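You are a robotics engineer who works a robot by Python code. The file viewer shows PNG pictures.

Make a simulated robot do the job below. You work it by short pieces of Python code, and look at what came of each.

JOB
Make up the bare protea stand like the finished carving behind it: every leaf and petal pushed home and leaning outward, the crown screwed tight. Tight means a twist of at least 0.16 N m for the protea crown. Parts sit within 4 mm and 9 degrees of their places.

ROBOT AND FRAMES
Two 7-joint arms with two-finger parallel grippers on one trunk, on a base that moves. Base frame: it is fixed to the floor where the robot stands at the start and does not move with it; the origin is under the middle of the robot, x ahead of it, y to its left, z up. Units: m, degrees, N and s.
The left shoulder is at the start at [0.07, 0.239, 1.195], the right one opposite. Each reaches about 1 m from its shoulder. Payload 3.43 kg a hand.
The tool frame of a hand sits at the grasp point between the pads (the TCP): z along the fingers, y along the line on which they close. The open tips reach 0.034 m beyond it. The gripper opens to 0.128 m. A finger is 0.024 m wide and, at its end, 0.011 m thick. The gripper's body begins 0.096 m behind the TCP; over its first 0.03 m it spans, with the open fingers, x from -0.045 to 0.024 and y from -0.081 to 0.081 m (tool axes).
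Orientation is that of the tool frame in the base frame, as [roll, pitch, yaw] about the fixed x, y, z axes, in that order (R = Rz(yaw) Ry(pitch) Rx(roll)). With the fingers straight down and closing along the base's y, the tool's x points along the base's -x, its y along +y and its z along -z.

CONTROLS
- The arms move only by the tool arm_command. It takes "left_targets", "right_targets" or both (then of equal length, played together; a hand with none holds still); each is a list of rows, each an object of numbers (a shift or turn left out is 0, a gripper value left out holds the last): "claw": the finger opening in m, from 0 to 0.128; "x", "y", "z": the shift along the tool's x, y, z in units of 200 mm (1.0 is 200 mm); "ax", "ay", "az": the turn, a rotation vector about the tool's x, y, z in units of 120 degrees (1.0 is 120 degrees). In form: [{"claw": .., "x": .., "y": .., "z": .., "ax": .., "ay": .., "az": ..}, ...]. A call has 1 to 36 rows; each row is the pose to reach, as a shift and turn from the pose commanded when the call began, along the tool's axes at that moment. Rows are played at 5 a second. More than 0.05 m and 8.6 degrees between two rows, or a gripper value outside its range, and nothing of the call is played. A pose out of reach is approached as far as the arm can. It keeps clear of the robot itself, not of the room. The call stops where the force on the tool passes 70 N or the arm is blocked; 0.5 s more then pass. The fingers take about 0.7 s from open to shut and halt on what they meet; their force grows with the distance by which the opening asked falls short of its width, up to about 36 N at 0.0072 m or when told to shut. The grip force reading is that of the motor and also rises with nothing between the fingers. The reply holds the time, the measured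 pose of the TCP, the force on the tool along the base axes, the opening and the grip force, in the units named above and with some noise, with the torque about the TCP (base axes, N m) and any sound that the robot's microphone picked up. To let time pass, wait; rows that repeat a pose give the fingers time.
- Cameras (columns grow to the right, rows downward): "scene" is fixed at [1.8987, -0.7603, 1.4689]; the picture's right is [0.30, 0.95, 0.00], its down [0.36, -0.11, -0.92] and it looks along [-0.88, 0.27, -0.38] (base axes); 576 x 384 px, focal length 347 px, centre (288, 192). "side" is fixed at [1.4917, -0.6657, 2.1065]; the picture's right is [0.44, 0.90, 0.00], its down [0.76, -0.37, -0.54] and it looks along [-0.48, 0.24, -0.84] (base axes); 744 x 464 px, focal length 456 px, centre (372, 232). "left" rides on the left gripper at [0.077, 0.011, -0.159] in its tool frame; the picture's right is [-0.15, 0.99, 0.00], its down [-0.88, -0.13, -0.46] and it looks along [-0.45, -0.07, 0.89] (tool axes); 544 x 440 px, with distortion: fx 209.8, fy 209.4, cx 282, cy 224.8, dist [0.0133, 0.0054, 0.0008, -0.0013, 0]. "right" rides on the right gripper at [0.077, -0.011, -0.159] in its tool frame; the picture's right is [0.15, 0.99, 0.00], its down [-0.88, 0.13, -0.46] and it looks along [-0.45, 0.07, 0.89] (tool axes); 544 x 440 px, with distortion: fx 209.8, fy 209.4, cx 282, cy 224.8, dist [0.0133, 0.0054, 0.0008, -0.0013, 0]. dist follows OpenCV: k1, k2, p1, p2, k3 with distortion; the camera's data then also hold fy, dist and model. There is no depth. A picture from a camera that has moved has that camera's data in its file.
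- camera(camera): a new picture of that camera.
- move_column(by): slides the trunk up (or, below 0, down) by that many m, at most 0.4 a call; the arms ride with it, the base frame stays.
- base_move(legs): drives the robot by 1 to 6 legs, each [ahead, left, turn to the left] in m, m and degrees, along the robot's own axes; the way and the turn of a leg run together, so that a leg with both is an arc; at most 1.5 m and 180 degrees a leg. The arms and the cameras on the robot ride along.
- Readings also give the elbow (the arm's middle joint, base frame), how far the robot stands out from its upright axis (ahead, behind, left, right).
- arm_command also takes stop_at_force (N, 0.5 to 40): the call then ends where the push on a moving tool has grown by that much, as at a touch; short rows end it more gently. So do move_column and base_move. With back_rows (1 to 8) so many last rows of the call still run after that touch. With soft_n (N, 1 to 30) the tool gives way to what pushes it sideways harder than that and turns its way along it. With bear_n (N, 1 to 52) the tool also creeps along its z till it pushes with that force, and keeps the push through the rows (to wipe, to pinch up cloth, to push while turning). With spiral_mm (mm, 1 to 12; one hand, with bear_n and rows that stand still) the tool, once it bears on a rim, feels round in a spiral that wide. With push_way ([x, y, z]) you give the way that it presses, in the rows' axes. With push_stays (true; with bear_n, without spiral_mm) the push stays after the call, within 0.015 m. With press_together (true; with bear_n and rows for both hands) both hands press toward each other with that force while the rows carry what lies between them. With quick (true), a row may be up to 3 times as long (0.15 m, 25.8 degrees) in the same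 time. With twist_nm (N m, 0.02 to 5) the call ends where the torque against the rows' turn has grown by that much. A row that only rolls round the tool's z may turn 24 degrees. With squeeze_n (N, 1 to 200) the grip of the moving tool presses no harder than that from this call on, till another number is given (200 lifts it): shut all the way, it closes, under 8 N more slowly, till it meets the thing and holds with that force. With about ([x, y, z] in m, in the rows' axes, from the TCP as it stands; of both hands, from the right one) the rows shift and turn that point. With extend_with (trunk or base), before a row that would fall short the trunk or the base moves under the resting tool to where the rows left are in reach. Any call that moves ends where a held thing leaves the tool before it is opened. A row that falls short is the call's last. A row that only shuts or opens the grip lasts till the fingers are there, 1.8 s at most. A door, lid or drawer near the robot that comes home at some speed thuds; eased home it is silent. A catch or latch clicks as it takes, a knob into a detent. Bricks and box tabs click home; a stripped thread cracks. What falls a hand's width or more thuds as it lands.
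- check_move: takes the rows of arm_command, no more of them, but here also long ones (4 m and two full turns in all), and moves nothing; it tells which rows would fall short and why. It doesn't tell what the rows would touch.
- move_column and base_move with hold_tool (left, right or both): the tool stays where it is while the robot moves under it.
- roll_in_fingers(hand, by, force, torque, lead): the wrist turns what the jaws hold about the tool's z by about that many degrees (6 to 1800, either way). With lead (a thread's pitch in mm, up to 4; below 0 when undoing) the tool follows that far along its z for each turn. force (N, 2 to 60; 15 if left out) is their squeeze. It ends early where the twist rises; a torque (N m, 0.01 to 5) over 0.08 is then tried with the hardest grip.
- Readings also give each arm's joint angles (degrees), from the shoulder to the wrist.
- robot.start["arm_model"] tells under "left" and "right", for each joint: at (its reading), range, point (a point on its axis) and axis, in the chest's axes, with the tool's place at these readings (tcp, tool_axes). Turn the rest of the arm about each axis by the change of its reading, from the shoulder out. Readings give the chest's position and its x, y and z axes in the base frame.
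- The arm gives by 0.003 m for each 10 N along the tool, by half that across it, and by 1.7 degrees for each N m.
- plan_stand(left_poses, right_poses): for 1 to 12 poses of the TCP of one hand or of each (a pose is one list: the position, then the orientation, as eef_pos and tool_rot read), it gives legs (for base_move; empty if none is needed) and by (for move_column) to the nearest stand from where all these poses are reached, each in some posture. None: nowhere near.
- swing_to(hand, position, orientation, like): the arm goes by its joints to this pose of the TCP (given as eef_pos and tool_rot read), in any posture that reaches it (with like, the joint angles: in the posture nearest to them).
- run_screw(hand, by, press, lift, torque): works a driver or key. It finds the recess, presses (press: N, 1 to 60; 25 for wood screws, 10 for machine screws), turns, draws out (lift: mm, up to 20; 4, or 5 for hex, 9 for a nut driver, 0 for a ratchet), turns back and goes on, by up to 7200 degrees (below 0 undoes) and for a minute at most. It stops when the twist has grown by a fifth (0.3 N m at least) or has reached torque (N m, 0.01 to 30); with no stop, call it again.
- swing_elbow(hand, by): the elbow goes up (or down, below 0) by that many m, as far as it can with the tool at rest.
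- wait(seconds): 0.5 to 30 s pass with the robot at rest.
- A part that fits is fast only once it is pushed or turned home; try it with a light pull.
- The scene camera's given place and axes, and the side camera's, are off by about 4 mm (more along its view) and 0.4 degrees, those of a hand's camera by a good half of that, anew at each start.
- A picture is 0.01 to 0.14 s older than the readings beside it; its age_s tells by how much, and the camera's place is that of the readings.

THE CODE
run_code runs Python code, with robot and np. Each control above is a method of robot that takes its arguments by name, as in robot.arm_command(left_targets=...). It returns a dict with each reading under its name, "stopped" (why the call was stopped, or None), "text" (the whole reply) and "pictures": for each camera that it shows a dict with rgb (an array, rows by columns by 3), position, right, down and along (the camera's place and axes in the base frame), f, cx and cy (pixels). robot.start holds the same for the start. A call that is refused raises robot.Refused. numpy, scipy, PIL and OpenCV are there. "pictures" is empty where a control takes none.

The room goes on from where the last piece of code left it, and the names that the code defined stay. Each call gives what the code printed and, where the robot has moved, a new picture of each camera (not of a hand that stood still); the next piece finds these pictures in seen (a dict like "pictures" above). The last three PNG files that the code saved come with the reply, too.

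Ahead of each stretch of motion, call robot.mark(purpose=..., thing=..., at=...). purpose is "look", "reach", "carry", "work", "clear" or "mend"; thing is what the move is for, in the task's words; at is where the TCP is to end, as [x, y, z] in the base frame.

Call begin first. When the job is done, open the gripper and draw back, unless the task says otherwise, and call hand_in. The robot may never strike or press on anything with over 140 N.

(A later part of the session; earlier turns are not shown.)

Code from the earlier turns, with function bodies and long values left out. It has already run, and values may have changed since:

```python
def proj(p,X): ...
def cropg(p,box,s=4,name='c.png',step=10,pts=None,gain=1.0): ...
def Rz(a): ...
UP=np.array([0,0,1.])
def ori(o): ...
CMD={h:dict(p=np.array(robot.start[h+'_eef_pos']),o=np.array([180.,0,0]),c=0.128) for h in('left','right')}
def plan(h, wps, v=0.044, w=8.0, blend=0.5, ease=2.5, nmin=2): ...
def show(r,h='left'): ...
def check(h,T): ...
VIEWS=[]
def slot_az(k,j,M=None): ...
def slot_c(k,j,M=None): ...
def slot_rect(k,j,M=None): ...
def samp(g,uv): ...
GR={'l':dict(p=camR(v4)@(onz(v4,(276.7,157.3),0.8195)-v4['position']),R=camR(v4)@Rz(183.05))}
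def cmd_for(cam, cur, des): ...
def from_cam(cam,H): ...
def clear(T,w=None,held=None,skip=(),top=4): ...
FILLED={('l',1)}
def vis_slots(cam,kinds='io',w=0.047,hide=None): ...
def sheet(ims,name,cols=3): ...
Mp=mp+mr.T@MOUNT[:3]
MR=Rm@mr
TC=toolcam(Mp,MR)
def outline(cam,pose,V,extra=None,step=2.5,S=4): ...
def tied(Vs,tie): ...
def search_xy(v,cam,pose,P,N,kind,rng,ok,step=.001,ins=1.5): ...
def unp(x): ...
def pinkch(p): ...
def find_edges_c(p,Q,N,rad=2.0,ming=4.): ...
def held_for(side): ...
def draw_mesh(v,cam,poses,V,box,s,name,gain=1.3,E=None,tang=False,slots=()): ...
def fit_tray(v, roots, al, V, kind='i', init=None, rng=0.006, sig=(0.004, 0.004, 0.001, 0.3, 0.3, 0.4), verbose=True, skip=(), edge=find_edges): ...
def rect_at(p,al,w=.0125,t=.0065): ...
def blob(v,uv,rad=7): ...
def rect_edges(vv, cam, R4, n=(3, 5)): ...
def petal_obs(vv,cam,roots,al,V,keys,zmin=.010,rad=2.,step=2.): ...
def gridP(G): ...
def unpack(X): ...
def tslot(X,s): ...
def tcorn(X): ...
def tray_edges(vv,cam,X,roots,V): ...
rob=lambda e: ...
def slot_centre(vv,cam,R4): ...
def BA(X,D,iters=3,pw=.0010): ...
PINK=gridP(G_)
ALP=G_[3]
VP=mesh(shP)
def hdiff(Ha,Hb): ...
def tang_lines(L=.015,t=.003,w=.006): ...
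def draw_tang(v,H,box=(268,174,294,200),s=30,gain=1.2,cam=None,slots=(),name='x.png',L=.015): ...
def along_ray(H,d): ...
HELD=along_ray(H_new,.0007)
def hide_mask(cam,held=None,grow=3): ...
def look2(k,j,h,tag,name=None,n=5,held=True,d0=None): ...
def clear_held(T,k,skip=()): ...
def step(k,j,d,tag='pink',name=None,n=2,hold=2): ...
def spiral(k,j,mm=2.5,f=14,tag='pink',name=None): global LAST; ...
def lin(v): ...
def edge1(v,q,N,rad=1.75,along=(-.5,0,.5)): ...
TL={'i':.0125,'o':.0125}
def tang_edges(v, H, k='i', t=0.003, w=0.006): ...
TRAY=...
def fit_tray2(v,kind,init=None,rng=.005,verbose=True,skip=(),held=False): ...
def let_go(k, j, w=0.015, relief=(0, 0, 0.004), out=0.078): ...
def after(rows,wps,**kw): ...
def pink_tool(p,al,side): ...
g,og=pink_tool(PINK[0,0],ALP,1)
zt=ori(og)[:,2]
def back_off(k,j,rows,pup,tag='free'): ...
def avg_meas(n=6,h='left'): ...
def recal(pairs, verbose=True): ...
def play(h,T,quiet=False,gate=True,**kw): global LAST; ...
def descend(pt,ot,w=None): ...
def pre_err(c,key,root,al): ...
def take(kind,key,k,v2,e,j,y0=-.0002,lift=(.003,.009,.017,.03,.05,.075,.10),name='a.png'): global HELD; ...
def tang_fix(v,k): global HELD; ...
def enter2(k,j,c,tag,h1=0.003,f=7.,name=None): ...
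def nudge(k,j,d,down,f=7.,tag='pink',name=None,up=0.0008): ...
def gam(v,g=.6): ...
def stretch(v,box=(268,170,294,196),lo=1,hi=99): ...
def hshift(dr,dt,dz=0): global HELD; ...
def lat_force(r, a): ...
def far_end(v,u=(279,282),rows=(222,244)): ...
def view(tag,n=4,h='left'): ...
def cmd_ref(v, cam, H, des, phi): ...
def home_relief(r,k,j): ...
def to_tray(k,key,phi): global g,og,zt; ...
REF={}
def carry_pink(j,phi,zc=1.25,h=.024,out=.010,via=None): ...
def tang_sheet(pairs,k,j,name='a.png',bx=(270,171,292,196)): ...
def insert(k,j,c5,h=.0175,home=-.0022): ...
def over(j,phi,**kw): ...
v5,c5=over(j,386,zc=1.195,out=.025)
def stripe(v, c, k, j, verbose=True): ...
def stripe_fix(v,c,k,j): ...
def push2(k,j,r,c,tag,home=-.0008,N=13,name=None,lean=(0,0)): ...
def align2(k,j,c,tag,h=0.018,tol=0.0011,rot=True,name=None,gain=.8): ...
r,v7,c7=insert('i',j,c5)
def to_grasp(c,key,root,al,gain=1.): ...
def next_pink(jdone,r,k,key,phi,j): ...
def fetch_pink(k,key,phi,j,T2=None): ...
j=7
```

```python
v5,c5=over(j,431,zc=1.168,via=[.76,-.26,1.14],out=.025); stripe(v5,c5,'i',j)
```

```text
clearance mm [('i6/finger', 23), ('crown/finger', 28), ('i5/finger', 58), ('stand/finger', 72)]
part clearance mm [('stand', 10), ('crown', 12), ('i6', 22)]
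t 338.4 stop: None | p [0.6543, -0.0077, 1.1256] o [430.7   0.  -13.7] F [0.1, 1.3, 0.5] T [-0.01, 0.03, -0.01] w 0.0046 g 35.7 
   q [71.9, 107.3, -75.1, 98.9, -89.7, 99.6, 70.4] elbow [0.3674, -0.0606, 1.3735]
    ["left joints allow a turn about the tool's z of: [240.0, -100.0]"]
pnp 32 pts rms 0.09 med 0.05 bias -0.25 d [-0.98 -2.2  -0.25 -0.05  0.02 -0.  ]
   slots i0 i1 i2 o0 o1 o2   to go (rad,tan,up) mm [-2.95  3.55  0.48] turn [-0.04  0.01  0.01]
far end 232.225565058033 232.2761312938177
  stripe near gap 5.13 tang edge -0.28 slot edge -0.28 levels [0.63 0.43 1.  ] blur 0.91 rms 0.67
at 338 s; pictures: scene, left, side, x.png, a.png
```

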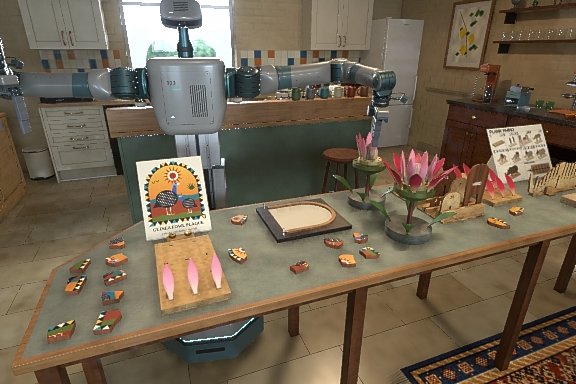

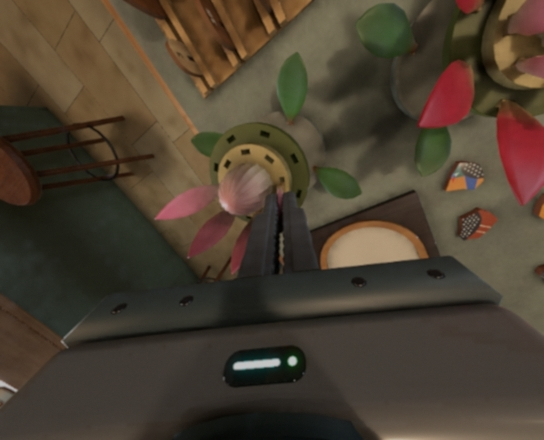

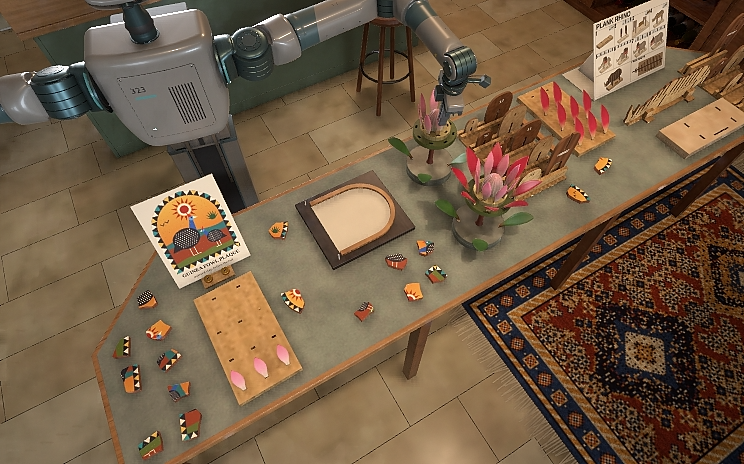

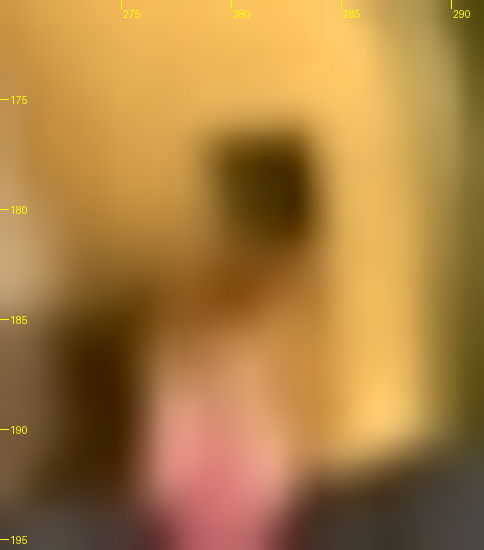

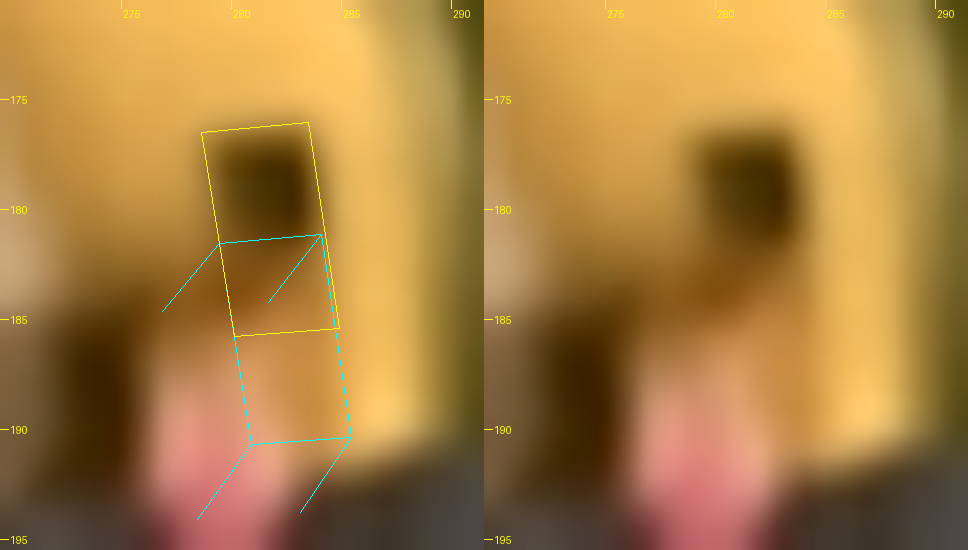

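```python
hshift(0,-.15); r,v7,c7=insert('i',j,c5); show(r)
```

```text
pnp 32 pts rms 0.1 med 0.06 bias -0.23 d [-0.55 -1.82 -0.5  -0.05  0.01 -0.01]
   slots i0 i1 i2 o0 o1 o2   to go (rad,tan,up) mm [-0.32 -0.21 -0.03] turn [ 0.02 -0.05  0.03]
enter:  F(rad,tan,up) [-1.  -1.4  1.5] T [-0.06  0.08  0.07]
pnp 32 pts rms 0.09 med 0.05 bias -0.25 d [-1.05 -3.34  0.65 -0.04  0.04  0.  ]
   slots i0 i1 i2 o0 o1 o2   to go (rad,tan,up) mm [ 0.23  0.08 -2.56] turn [ 0.11 -0.1  -0.08]
push:  w 0.0046 F(rad,tan,up) [-0.9 -0.  12.3] T [0.02 0.21 0.01]
pnp 33 pts rms 0.12 med 0.09 bias -0.24 d [-1.57 -2.56  0.02 -0.04  0.04  0.02]
   slots i0 i1 i2 o0 o1 o2   to go (rad,tan,up) mm [0.24 0.14 2.77] turn [-0.23 -0.22 -0.1 ]
far end 232.79378717779247 232.21696560803028
t 341.7 stop: None | p [0.6524, -0.0029, 1.0999] o [430.81  -0.1  -13.9 ] F [-0.9, 0.3, 12.3] T [0.09, 0.19, 0.01] w 0.0046 g 36.3 
   q [70.3, 107.0, -78.3, 98.0, -90.1, 95.1, 70.0] elbow [0.3732, -0.0583, 1.3737]
    ["left joints allow a turn about the tool's z of: [240.0, -100.0]"]
at 342 s; pictures: scene, left, side, x.png, a.png
```

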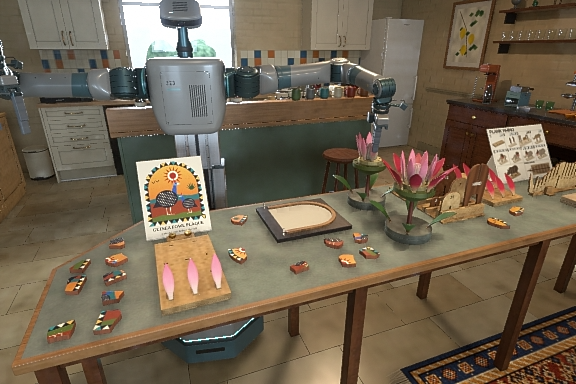

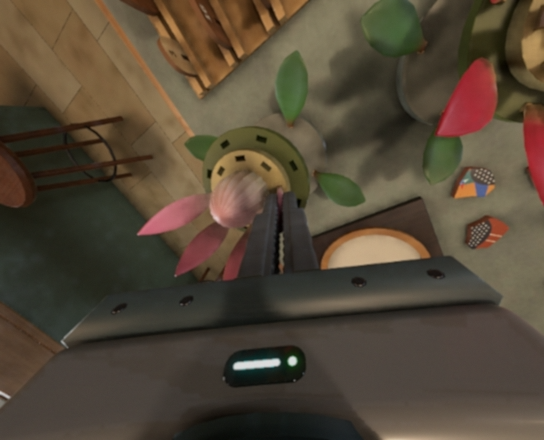

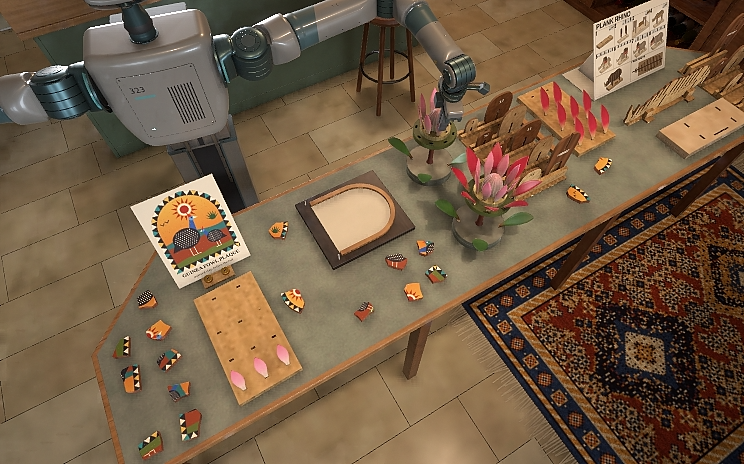

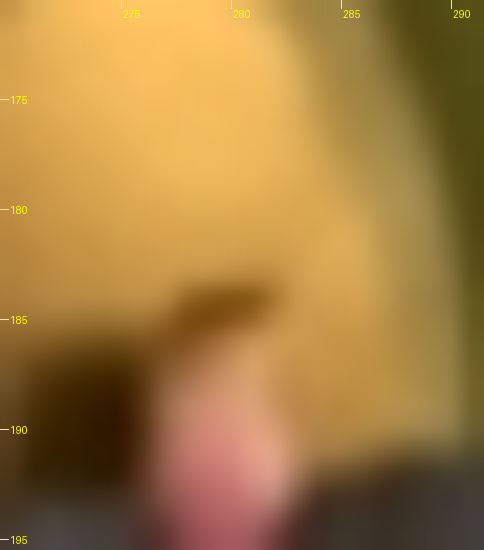

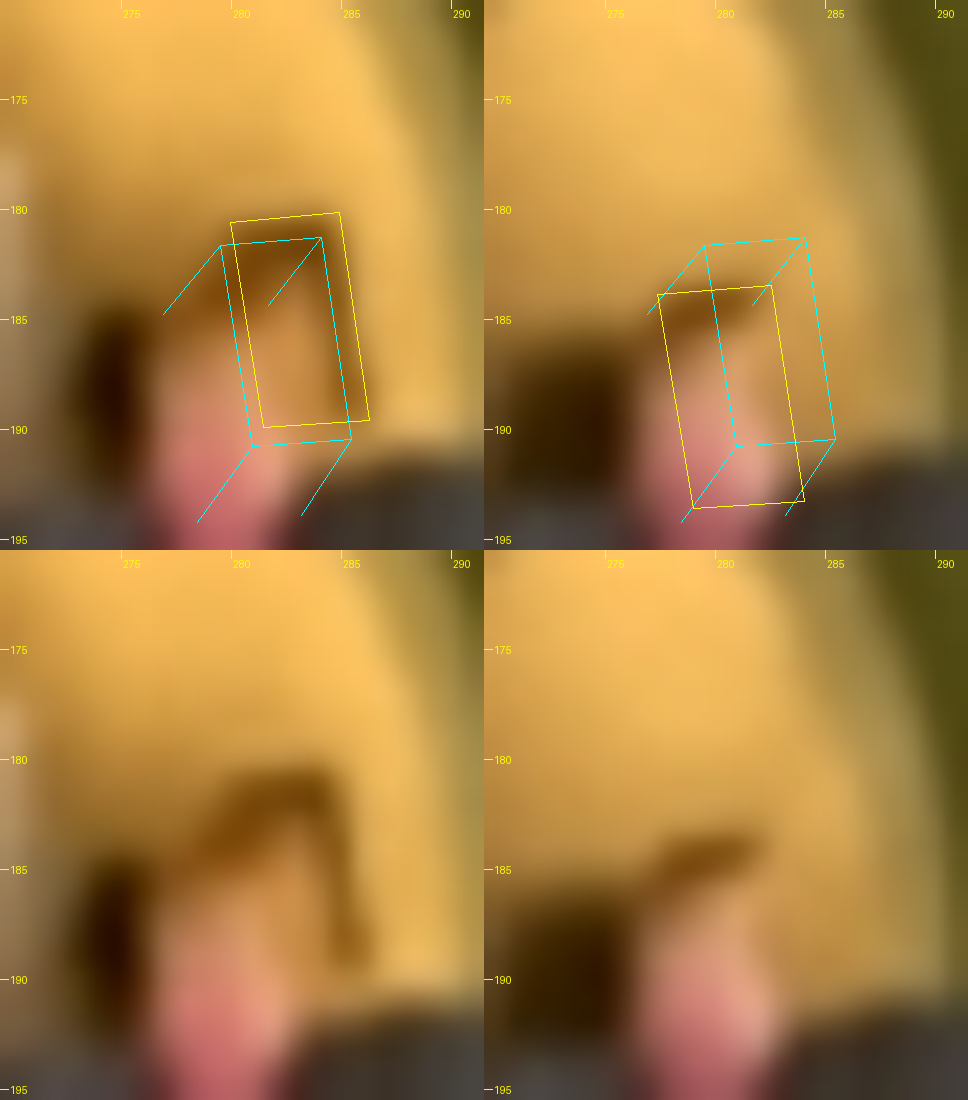

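```python
def sim_cam(p,o):
    R=ori(o); q=dict(TC); q['position']=p+R@Mp; q['right'],q['down'],q['along']=MR@R.T; return q
keepF=set(FILLED); keepH=HELD
for order in ([(2,'iB'),(1,'iB'),(0,'iB')],[(2,'iB'),(0,'iA'),(1,'iB')],[(2,'iB'),(0,'iA'),(1,'iA')],[(0,'iA'),(1,'iA'),(2,'iB')]):
    FILLED.clear(); FILLED.update(keepF|{('i',7)})
    for jj,key in order:
        HELD=GR[key]; side=1 if key=='iA' else -1; cam=sim_cam(*pink_tool(slot_c('i',jj)+.02*UP,slot_az('i',jj),side))
        hm=hide_mask(cam,None,3); print(jj,key,vis_slots(cam,w=.005,hide=hide_mask(cam,'i',3)),'target hidden',samp(hm.astype(float),proj(cam,slot_rect('i',jj))).round(1)); FILLED.add(('i',jj))
    print()
FILLED.clear(); FILLED.update(keepF); HELD=keepH
```

```text
2 iB [('i', 0), ('i', 1), ('o', 0), ('o', 1), ('o', 2)] target hidden [0. 0. 0. 0.]
1 iB [('i', 0), ('o', 0), ('o', 1)] target hidden [0. 0. 0. 0.]
0 iB [('o', 0), ('o', 7)] target hidden [0. 0. 0. 0.]

2 iB [('i', 0), ('i', 1), ('o', 0), ('o', 1), ('o', 2)] target hidden [0. 0. 0. 0.]
0 iA [('i', 1), ('o', 1), ('o', 2)] target hidden [0. 0. 0. 0.]
1 iB [('o', 0), ('o', 1)] target hidden [0. 0. 0. 0.]

2 iB [('i', 0), ('i', 1), ('o', 0), ('o', 1), ('o', 2)] target hidden [0. 0. 0. 0.]
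0 iA [('i', 1), ('o', 1), ('o', 2)] target hidden [0. 0. 0. 0.]
1 iA [('o', 2), ('o', 3)] target hidden [0. 0. 0. 0.]

0 iA [('i', 1), ('i', 2), ('o', 1), ('o', 2), ('o', 3)] target hidden [0. 0. 0. 0.]
1 iA [('i', 2), ('o', 2), ('o', 3)] target hidden [0. 0. 0. 0.]
2 iB [('o', 1), ('o', 2)] target hidden [0. 0. 0. 0.]
at 342 s; pictures: none, as the robot has not moved
```

```python
rows,pup=let_go('i',7,relief=home_relief(r,'i',7)); vf,cf=back_off('i',7,rows,pup); REF['stand']=vf
draw_mesh(vf,cf,[(slot_c(kk,jj)-.0012*UP,Rz(slot_az(kk,jj))) for kk,jj in FILLED if kk=='i'],VP,(140,110,340,290),4.5,'b.png',gain=1.4)
def to_tray(k,key,phi,first=None,via=(.78,-.27,1.16),mixs=(.08,.45,.92)):
    global g,og,zt
    g,og=cmd_ref(REF['tray'],REF['tray']['tcam'],GR[key],(PINK[k],Rz(ALP)),phi); zt=ori(og)[:,2]; p0=CMD['left']['p']; o0=CMD['left']['o']; mix=lambda f_:o0+(og-o0)*f_
    d=np.array(via)*[1,1,0]-p0*[1,1,0]; d/=np.linalg.norm(d)
    robot.mark(purpose='reach',thing='pink petal',at=[float(x) for x in g])
    return plan('left',(first or [(p0+.012*UP+.06*d,mix(mixs[0]),.018)])+[(via,mix(mixs[1]),.018),([g[0]*.6+.35,-.54,1.10],mix(mixs[2]),None),(g-.125*zt,og,None),(g-.07*zt,og,None)])
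T2=to_tray((2,2),'iB',455,mixs=(0,.2,.7)); print(g,og); clear(T2); print(check('left',np.r_[T2,[np.r_[g,og,.018]],[np.r_[g+.1*UP,og,.018]]]))
```

```text
F(rad,tan,up) [-0.1  0.5  1.3] T [ 0.04 -0.02 -0.01]
pnp 24 pts rms 0.12 med 0.05 bias -0.22 d [-0.78 -3.02 -0.6  -0.05  0.02  0.02]
   slots i0 i1 i2 o0 o1 o2 
[ 1.0315 -0.7176  0.9015] [455.3106   0.4306  13.9283]
clearance mm [('pink(2, 2)/finger', 11), ('i7/finger', 28), ('i6/finger', 43), ('pink(2, 1)/finger', 52)]
every row is in reach
at 344 s; pictures: scene, left, side, b.png
```

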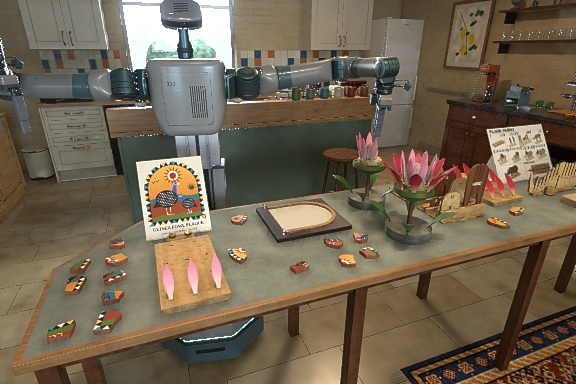

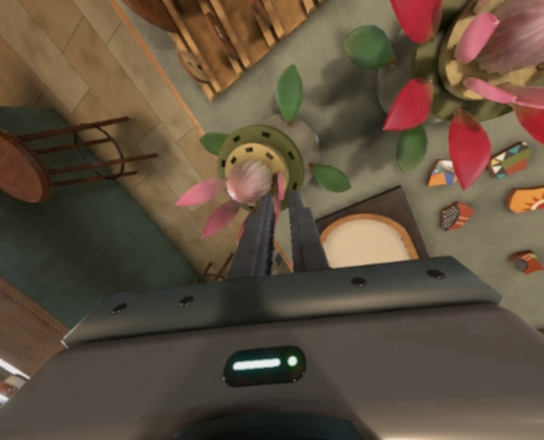

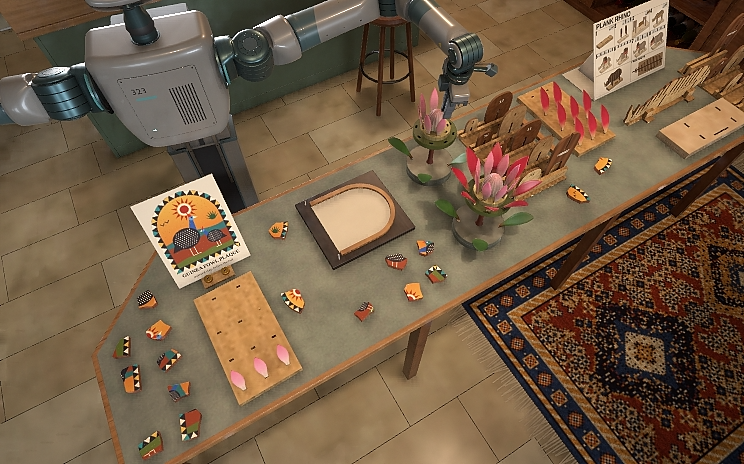

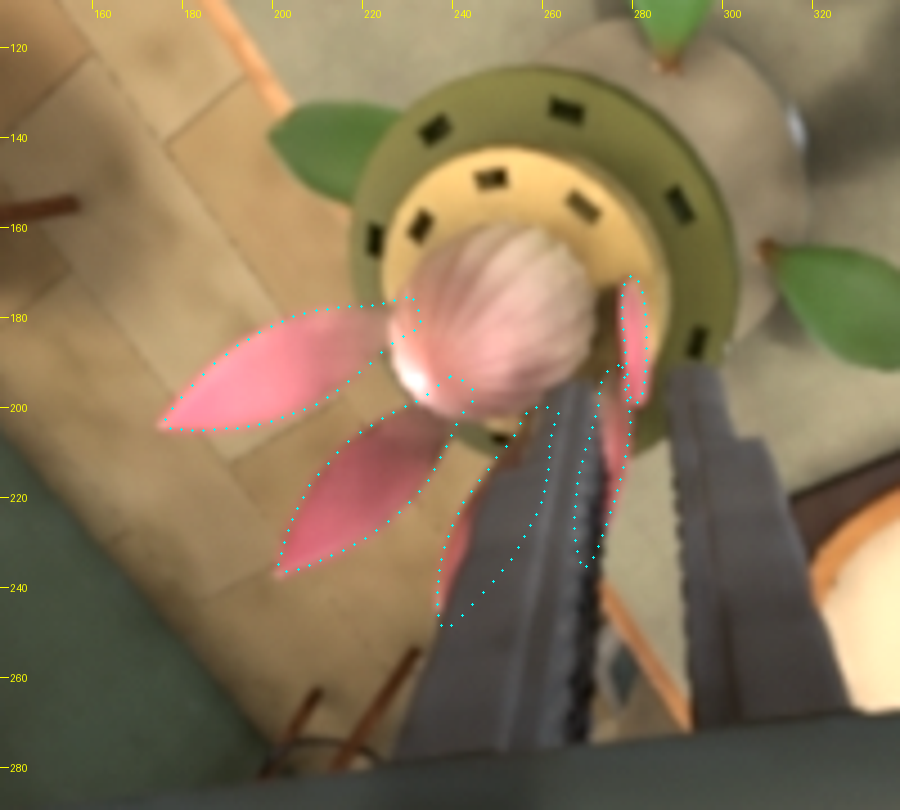

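```python
k=(2,2); j=2
r=play('left',T2); v=view('pink hover'); c=fit_tray2(v,'i',rng=.007); e=pre_err(c,'iB',PINK[k],ALP)
draw_mesh(v,c,[(PINK[kk],Rz(ALP)) for kk in TRAY['i']['left']],VP,(60,60,400,300),3.5,'b.png',E=v['E']);
```

```text
t 350.2 stop: None | p [1.0149, -0.7194, 0.9716] o [455.54   0.3   13.7 ] F [-0.6, 0.0, 0.4] T [0.01, 0.03, -0.02] w 0.0182 g 0.1 
   q [67.7, 20.1, -74.0, 83.8, -124.8, 90.6, 162.3] elbow [0.8001, -0.4237, 1.1837]
    ["left joints allow a turn about the tool's z of: [340.0, -40.0]"]
tray [(40, 0.86), (8, 1.22), (23, 0.59)] d [-1.67 -2.17 -0.65 -0.23 -0.13 -0.49]
tcp to go (tool) mm [ 4.88  1.27 68.14] turn [-0.55  0.16 -0.15]
at 350 s; pictures: scene, left, side, b.png
```

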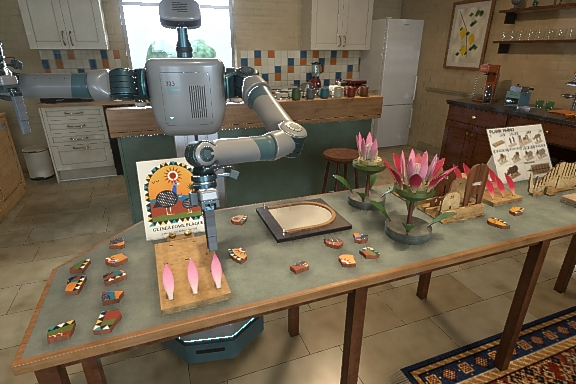

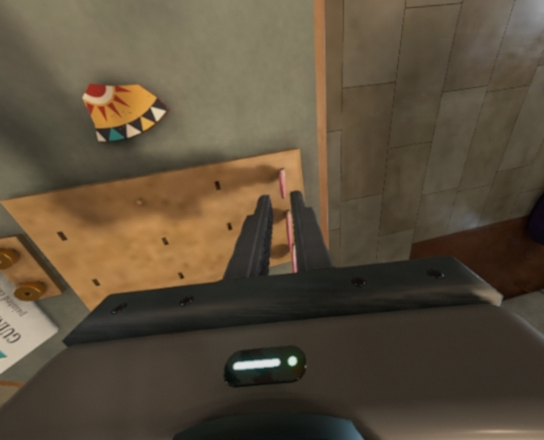

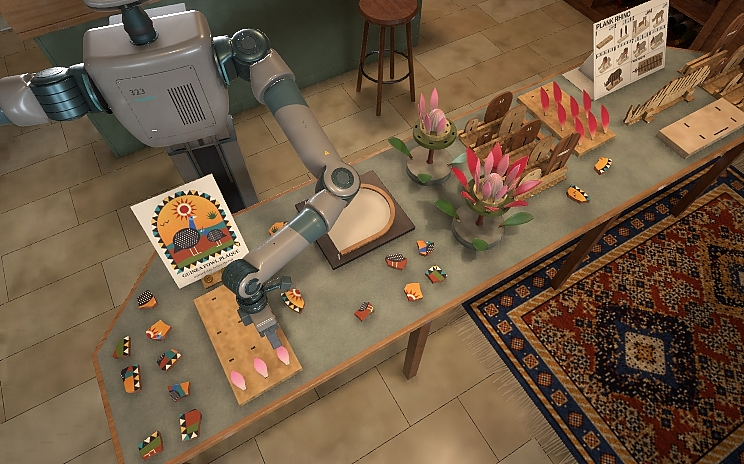

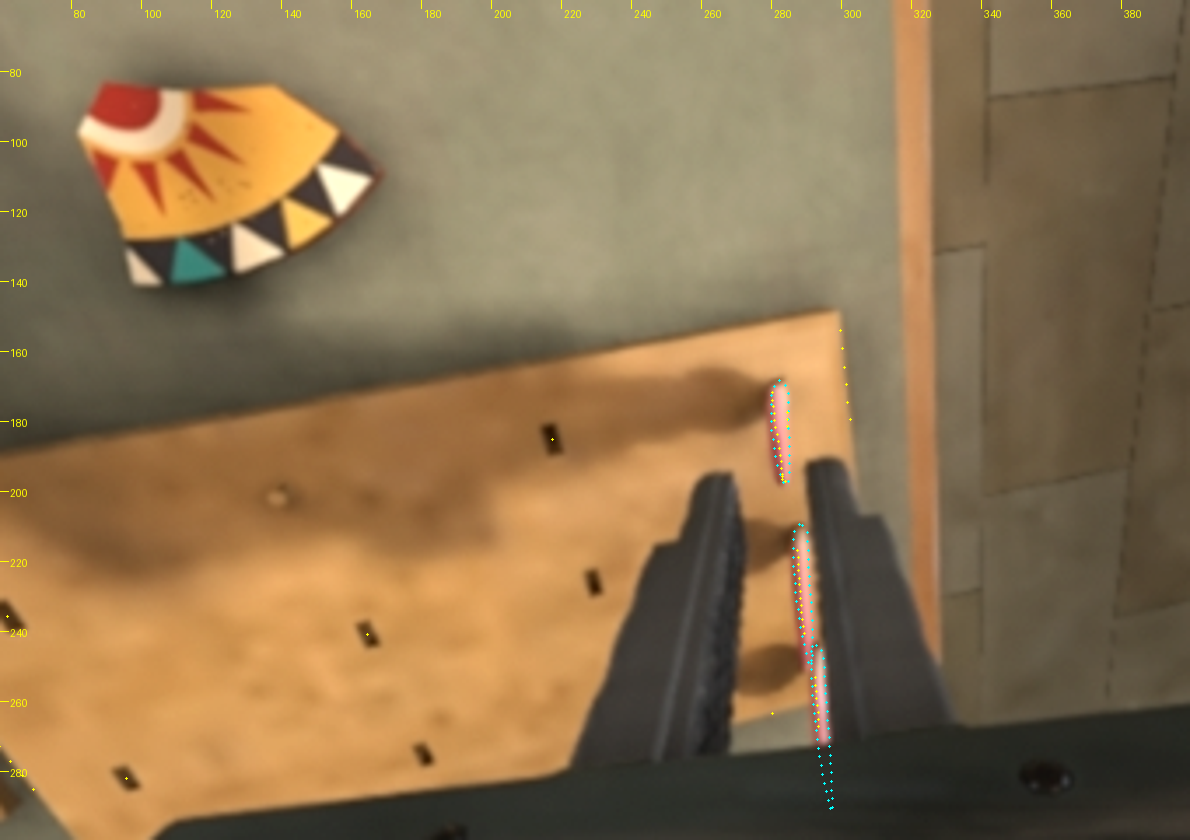

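```python
pt,ot=to_grasp(c,'iB',PINK[k],ALP,gain=.85); ot=og+.4*(ot-og); r=play('left',descend(pt,ot))
v2=view('pink pre'); c2=fit_tray2(v2,'i',init=v['td'],rng=.003); e=pre_err(c2,'iB',PINK[k],ALP); REF['tray']=v2
sheet([draw_mesh(v2,c2,[(PINK[k],Rz(ALP))],VP,(255,170,305,250),10,'x.png',gain=1.2),cropg(v2,(255,170,305,250),10,'x.png',step=5,gain=1.2),cropg(VIEWS[80],(255,170,305,250),10,'x.png',step=5,gain=1.2)],'a.png',3)
```

```text
t 351.9 stop: None | p [1.0316, -0.7151, 0.9044] o [455.54   0.3   13.7 ] F [0.3, -0.4, -1.0] T [-0.02, -0.01, 0.0] w 0.0182 g 0.0 
   q [63.7, 18.5, -75.5, 75.8, -128.1, 83.4, 158.4] elbow [0.7903, -0.4347, 1.1555]
    ["left joints allow a turn about the tool's z of: [340.0, -40.0]"]
tray [(35, 0.46), (4, 0.62), (4, 0.22)] d [ 1.64 -2.62  0.49 -0.25  0.11 -0.34]
tcp to go (tool) mm [-0.18 -0.19 -0.19] turn [-0.6   0.35 -0.23]
at 352 s; pictures: scene, left, side, x.png, a.png
```

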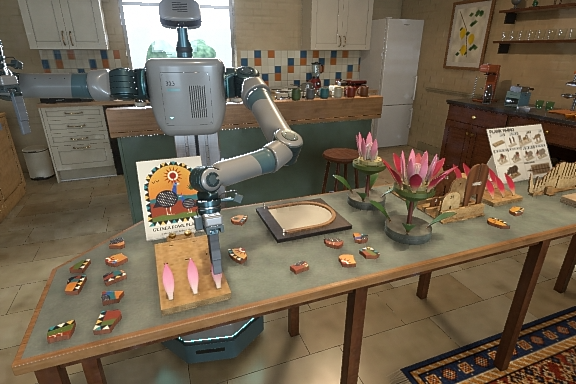

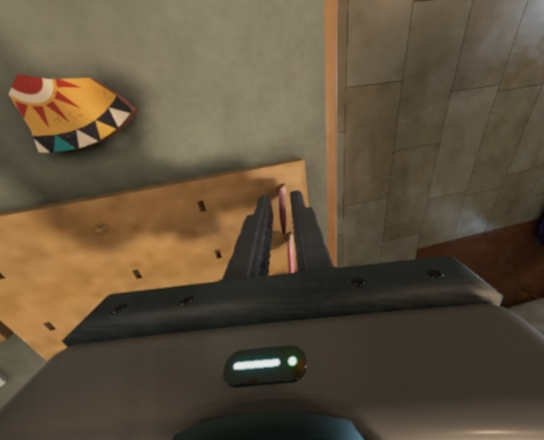

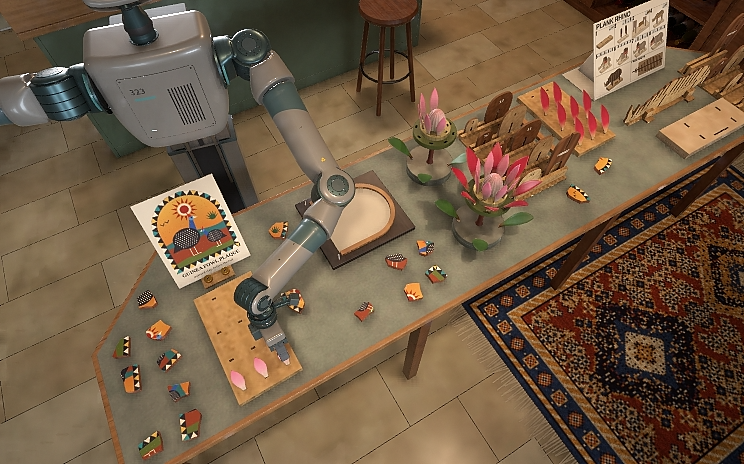

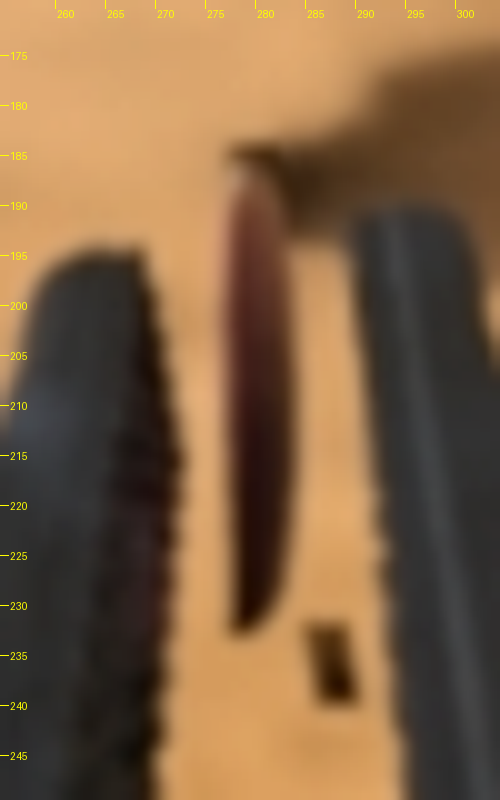

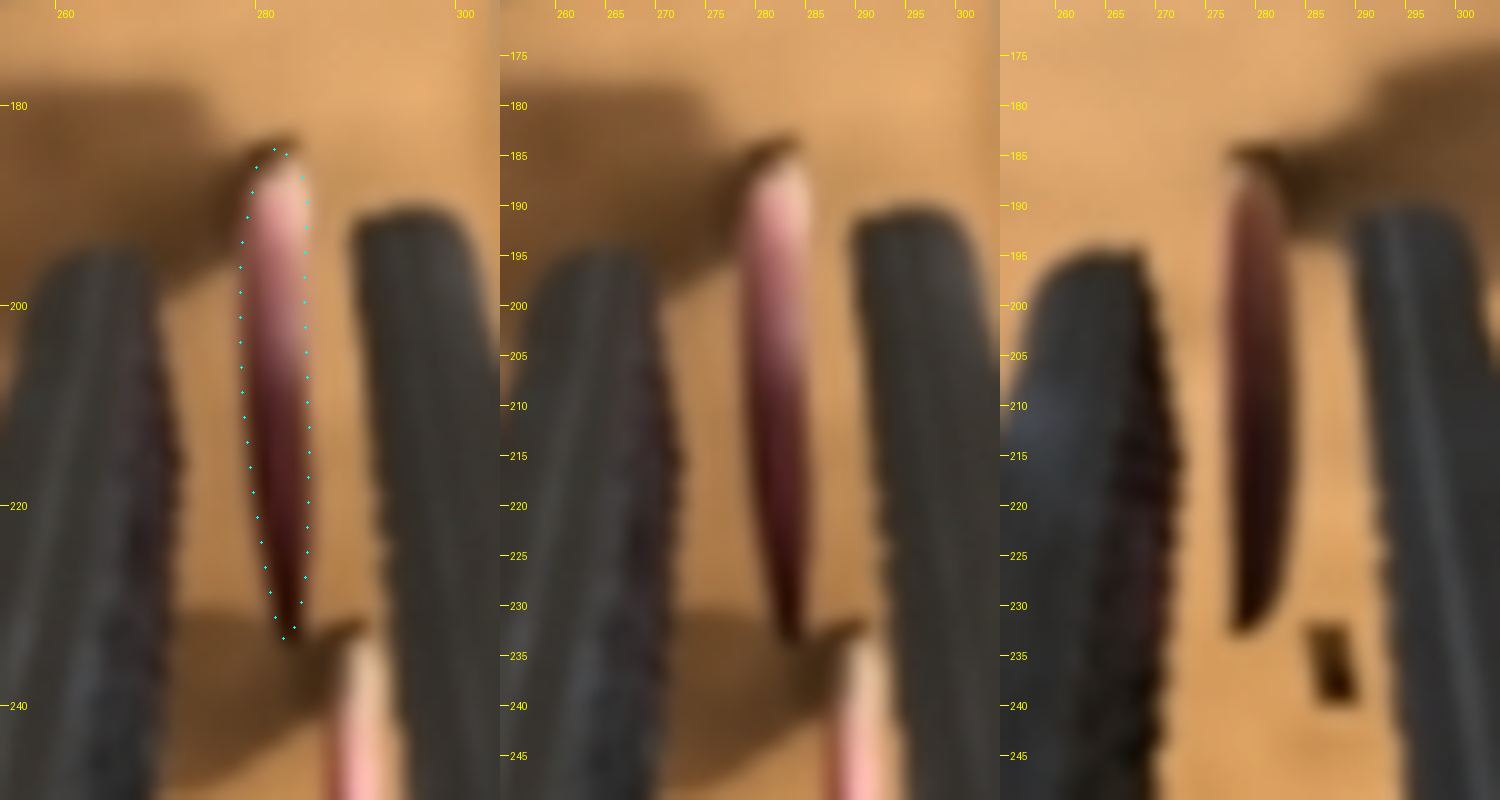

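```python
v3,v4=take('i','iB',k,v2,e,j,y0=-.0016); tang_fix(v4,'i'); print([round(float(far_end(x)),2) for x in (v2,v3,v4)])
sheet([draw_tang(v4,HELD,s=20,L=TL['i']),draw_tang(v3,HELD,s=20,gain=1.3,L=TL['i'])],'a.png',2)
```

```text
shut w 0.0045 g 35.5 F(rad,tan,up) [1.9 0.7 0. ] T [-0.02 -0.18 -0.01]
tray [(4, 0.99), (6, 0.59), (5, 0.22)] d [-0.12 -3.32  0.43 -0.32 -0.05 -0.42]
tcp to go (tool) mm [ 0.08 -0.43  0.33] turn [-0.66  0.47 -0.17]
  dH (rad,tan,up) mm [-0.35 -0.96 -0.24] deg [-0.66  0.47 -0.17]
lifted w 0.0044 None F(rad,tan,up) [ 1.2 -0.2 -0.5] T [-0.01 -0.02  0.01]
   near [0.15 0.21 0.25] 0.31 [ 0.   -0.79]
   outer [-0.24 -0.31 -0.38 -0.3  -0.16] 0.29 [0.79 0.  ]
   slant [0.   0.05 0.01] 0.34 [-0.67 -0.48]
tang fix mm [-0.19 -0.17] res [ 0. -0. -0.]
[224.95, 232.91, 232.71]
at 355 s; pictures: scene, left, side, x.png, a.png
```

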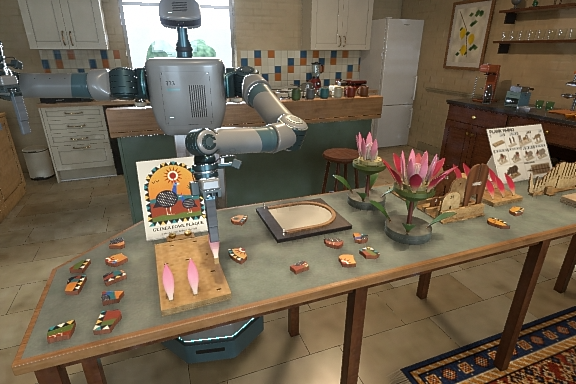

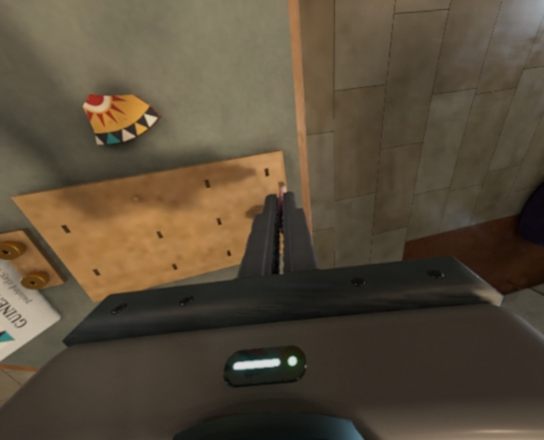

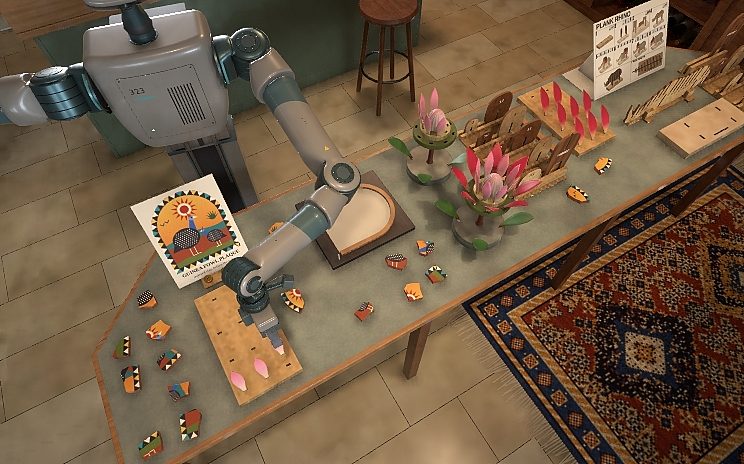

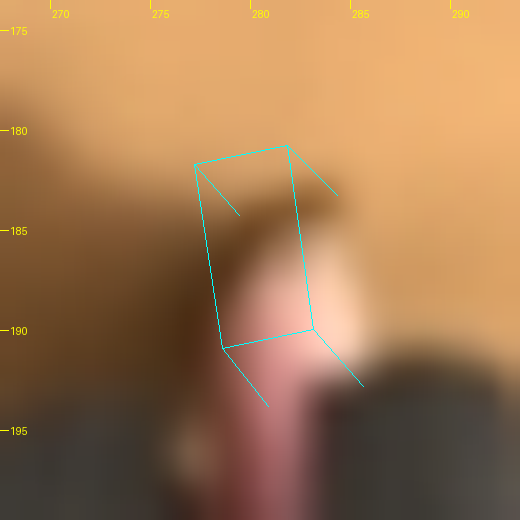

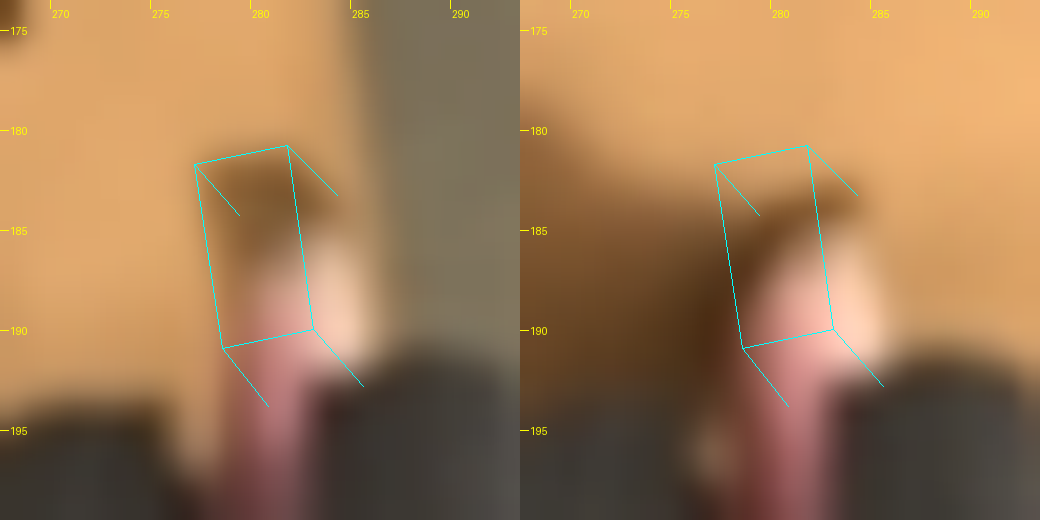

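```python
for zc,via,out in ((1.25,[.745,-.26,1.238],.012),(1.24,[.76,-.22,1.235],.014)):
    T=carry_pink(j,386,zc=zc,via=via,out=out); print(zc,via,len(T),check('left',T)[:200]); clear_held(T,'i'); clear_held(T[:-3],'i'); clear(T,w=.005)
```

```text
1.25 [0.745, -0.26, 1.238] 28 every row is in reach
part clearance mm [('stand', 11), ('crown', 13), ('i3', 23)]
part clearance mm [('i3', 34), ('i6', 34), ('crown', 37)]
clearance mm [('i3/finger', 24), ('crown/finger', 29), ('i4/finger', 59), ('stand/finger', 74)]
1.24 [0.76, -0.22, 1.235] 28 every row is in reach
part clearance mm [('stand', 11), ('crown', 13), ('i3', 23)]
part clearance mm [('i7', 31), ('i6', 32), ('i3', 33)]
clearance mm [('i3/finger', 24), ('crown/finger', 29), ('i4/finger', 59), ('stand/finger', 74)]
at 355 s; pictures: scene, side
```

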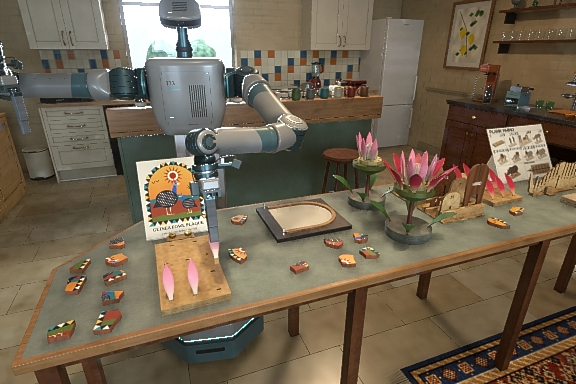

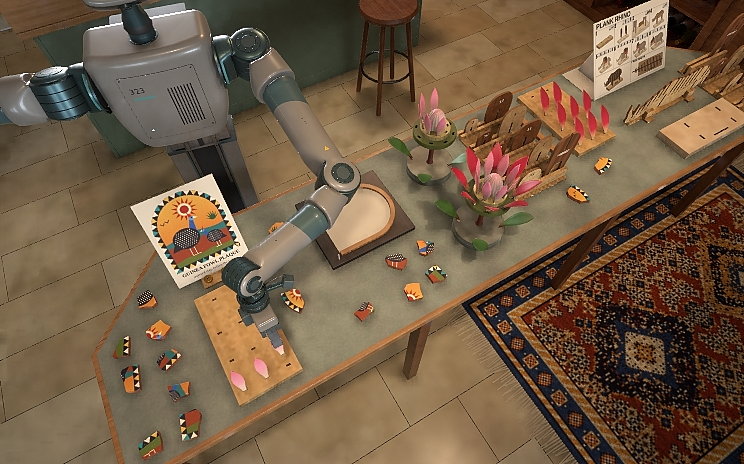

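```python
def dense(T,n=3):
    K=np.r_[[np.r_[CMD['left']['p'],CMD['left']['o'],CMD['left']['c']]],T]; D=np.concatenate([K[i]+np.arange(1,n+1)[:,None]/n*(K[i+1]-K[i]) for i in range(len(K)-1)])
    # the arm follows with a lag, which rounds the corners
    D=np.r_[[K[0]]*n,D,[D[-1]]*n*2]; return np.array([D[max(0,i-n):i+n+1].mean(0) for i in range(len(D))])
def over(j,phi,**kw):
    T=carry_pink(j,phi,**kw); D=dense(T); m1=clear(D,w=.005); m2=clear_held(D,'i')
    if not(m1>.008 and m2>.006): raise RuntimeError('clearance')
    r=play('left',T); v5,c5=look2('i',j,.024,'pink over'); print('far end',far_end(v4),far_end(v5)); tang_sheet([(v5,c5)],'i',j,bx=(268,171,290,196)); return v5,c5
v5,c5=over(j,386,zc=1.25,out=.012); stripe(v5,c5,'i',j)
```

```text
clearance mm [('i3/finger', 24), ('crown/finger', 29), ('i4/finger', 59), ('pink(2, 1)/finger', 70)]
part clearance mm [('stand', 11), ('crown', 13), ('i3', 23)]
t 361.4 stop: None | p [0.564, 0.0747, 1.127] o [386.39   0.81  13.3 ] F [-0.9, 0.7, 0.3] T [0.02, 0.03, -0.04] w 0.0045 g 35.6 
   q [74.6, 120.4, -84.0, 81.0, -68.0, 86.2, -6.4] elbow [0.2753, -0.0806, 1.389]
    ["left joints allow a turn about the tool's z of: [170.0, -260.0]"]
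pnp 29 pts rms 0.14 med 0.06 bias -0.29 d [-2.64 -2.11 -0.23 -0.03  0.04 -0.02]
   slots i0 i1 o0 o1 o2   to go (rad,tan,up) mm [-1.18 -0.34 -1.24] turn [-0.22  0.06 -0.11]
far end 232.7075060004364 233.76569646569646
  stripe near gap 3.13 tang edge -0.32 slot edge -0.29 levels [0.64 0.33 1.  ] blur 0.94 rms 0.45
  stripe outer gap 0.93 tang edge -0.0 slot edge -0.17 levels [0.74 0.32 1.  ] blur 0.92 rms 0.41
at 361 s; pictures: scene, left, side, x.png, a.png
```

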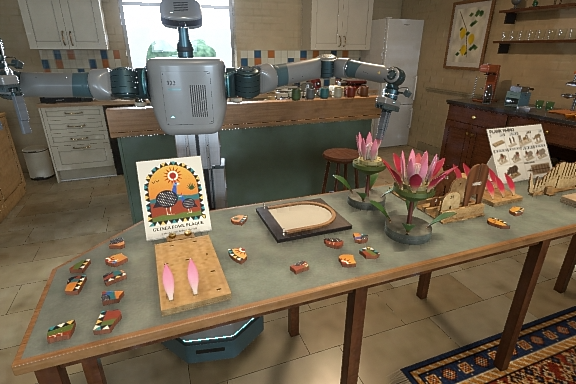

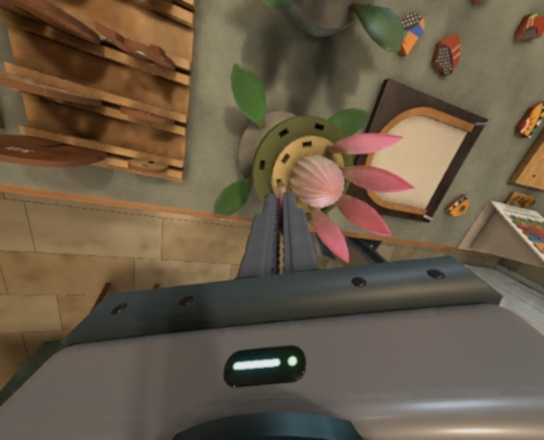

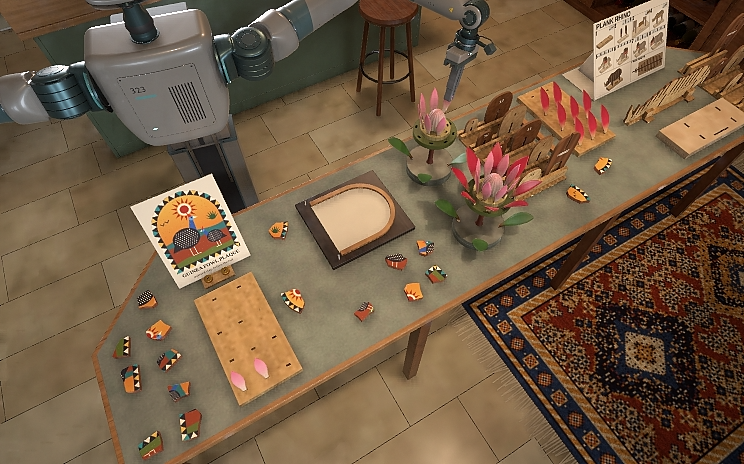

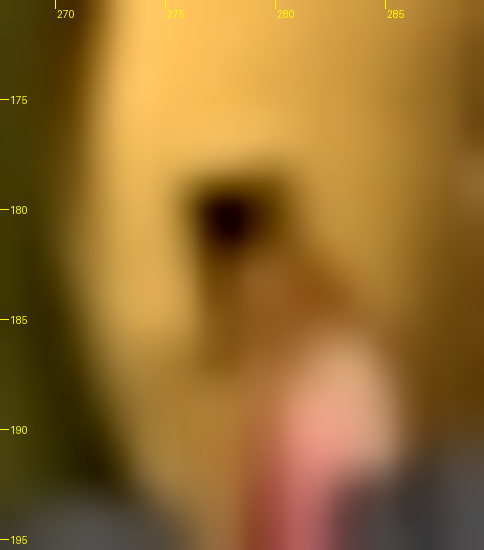

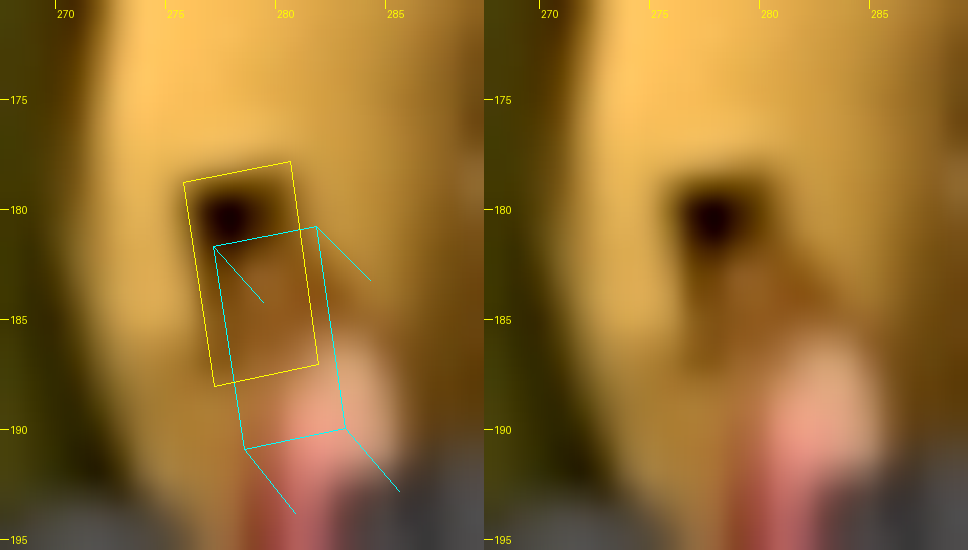

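```python
hshift(.1,.25); r,v7,c7=insert('i',j,c5); show(r)
```

```text
pnp 30 pts rms 0.12 med 0.08 bias -0.3 d [-0.98 -2.57  0.11 -0.04  0.02 -0.03]
   slots i0 i1 o0 o1 o2   to go (rad,tan,up) mm [ 0.25 -0.48 -0.08] turn [-0.3   0.2  -0.07]
enter:  F(rad,tan,up) [-1.3 -0.8 -0.6] T [ 0.01  0.13 -0.02]
pnp 29 pts rms 0.13 med 0.07 bias -0.27 d [-2.3  -2.33 -0.31 -0.04  0.03 -0.07]
   slots i0 i1 o0 o1 o2   to go (rad,tan,up) mm [ 0.33 -0.12 -2.91] turn [-0.16 -0.08 -0.12]
push:  w 0.0045 F(rad,tan,up) [ 0.6 -1.3 10.9] T [-0.06  0.12  0.  ]
pnp 29 pts rms 0.15 med 0.09 bias -0.28 d [-1.89 -1.99 -0.28 -0.03  0.04 -0.04]
   slots i0 i1 o0 o1 o2   to go (rad,tan,up) mm [ 0.41 -0.06  3.12] turn [ 0.05 -0.13 -0.1 ]
far end 233.23795918367347 227.4260642270351
t 365.0 stop: None | p [0.5659, 0.0728, 1.0985] o [386.45   0.4   13.5 ] F [0.9, 1.1, 10.9] T [-0.08, -0.11, 0.0] w 0.0045 g 36.2 
   q [75.7, 119.9, -88.8, 81.0, -67.5, 82.1, -7.5] elbow [0.2783, -0.0797, 1.382]
    ["left joints allow a turn about the tool's z of: [160.0, -260.0]"]
at 365 s; pictures: scene, left, side, x.png, a.png
```

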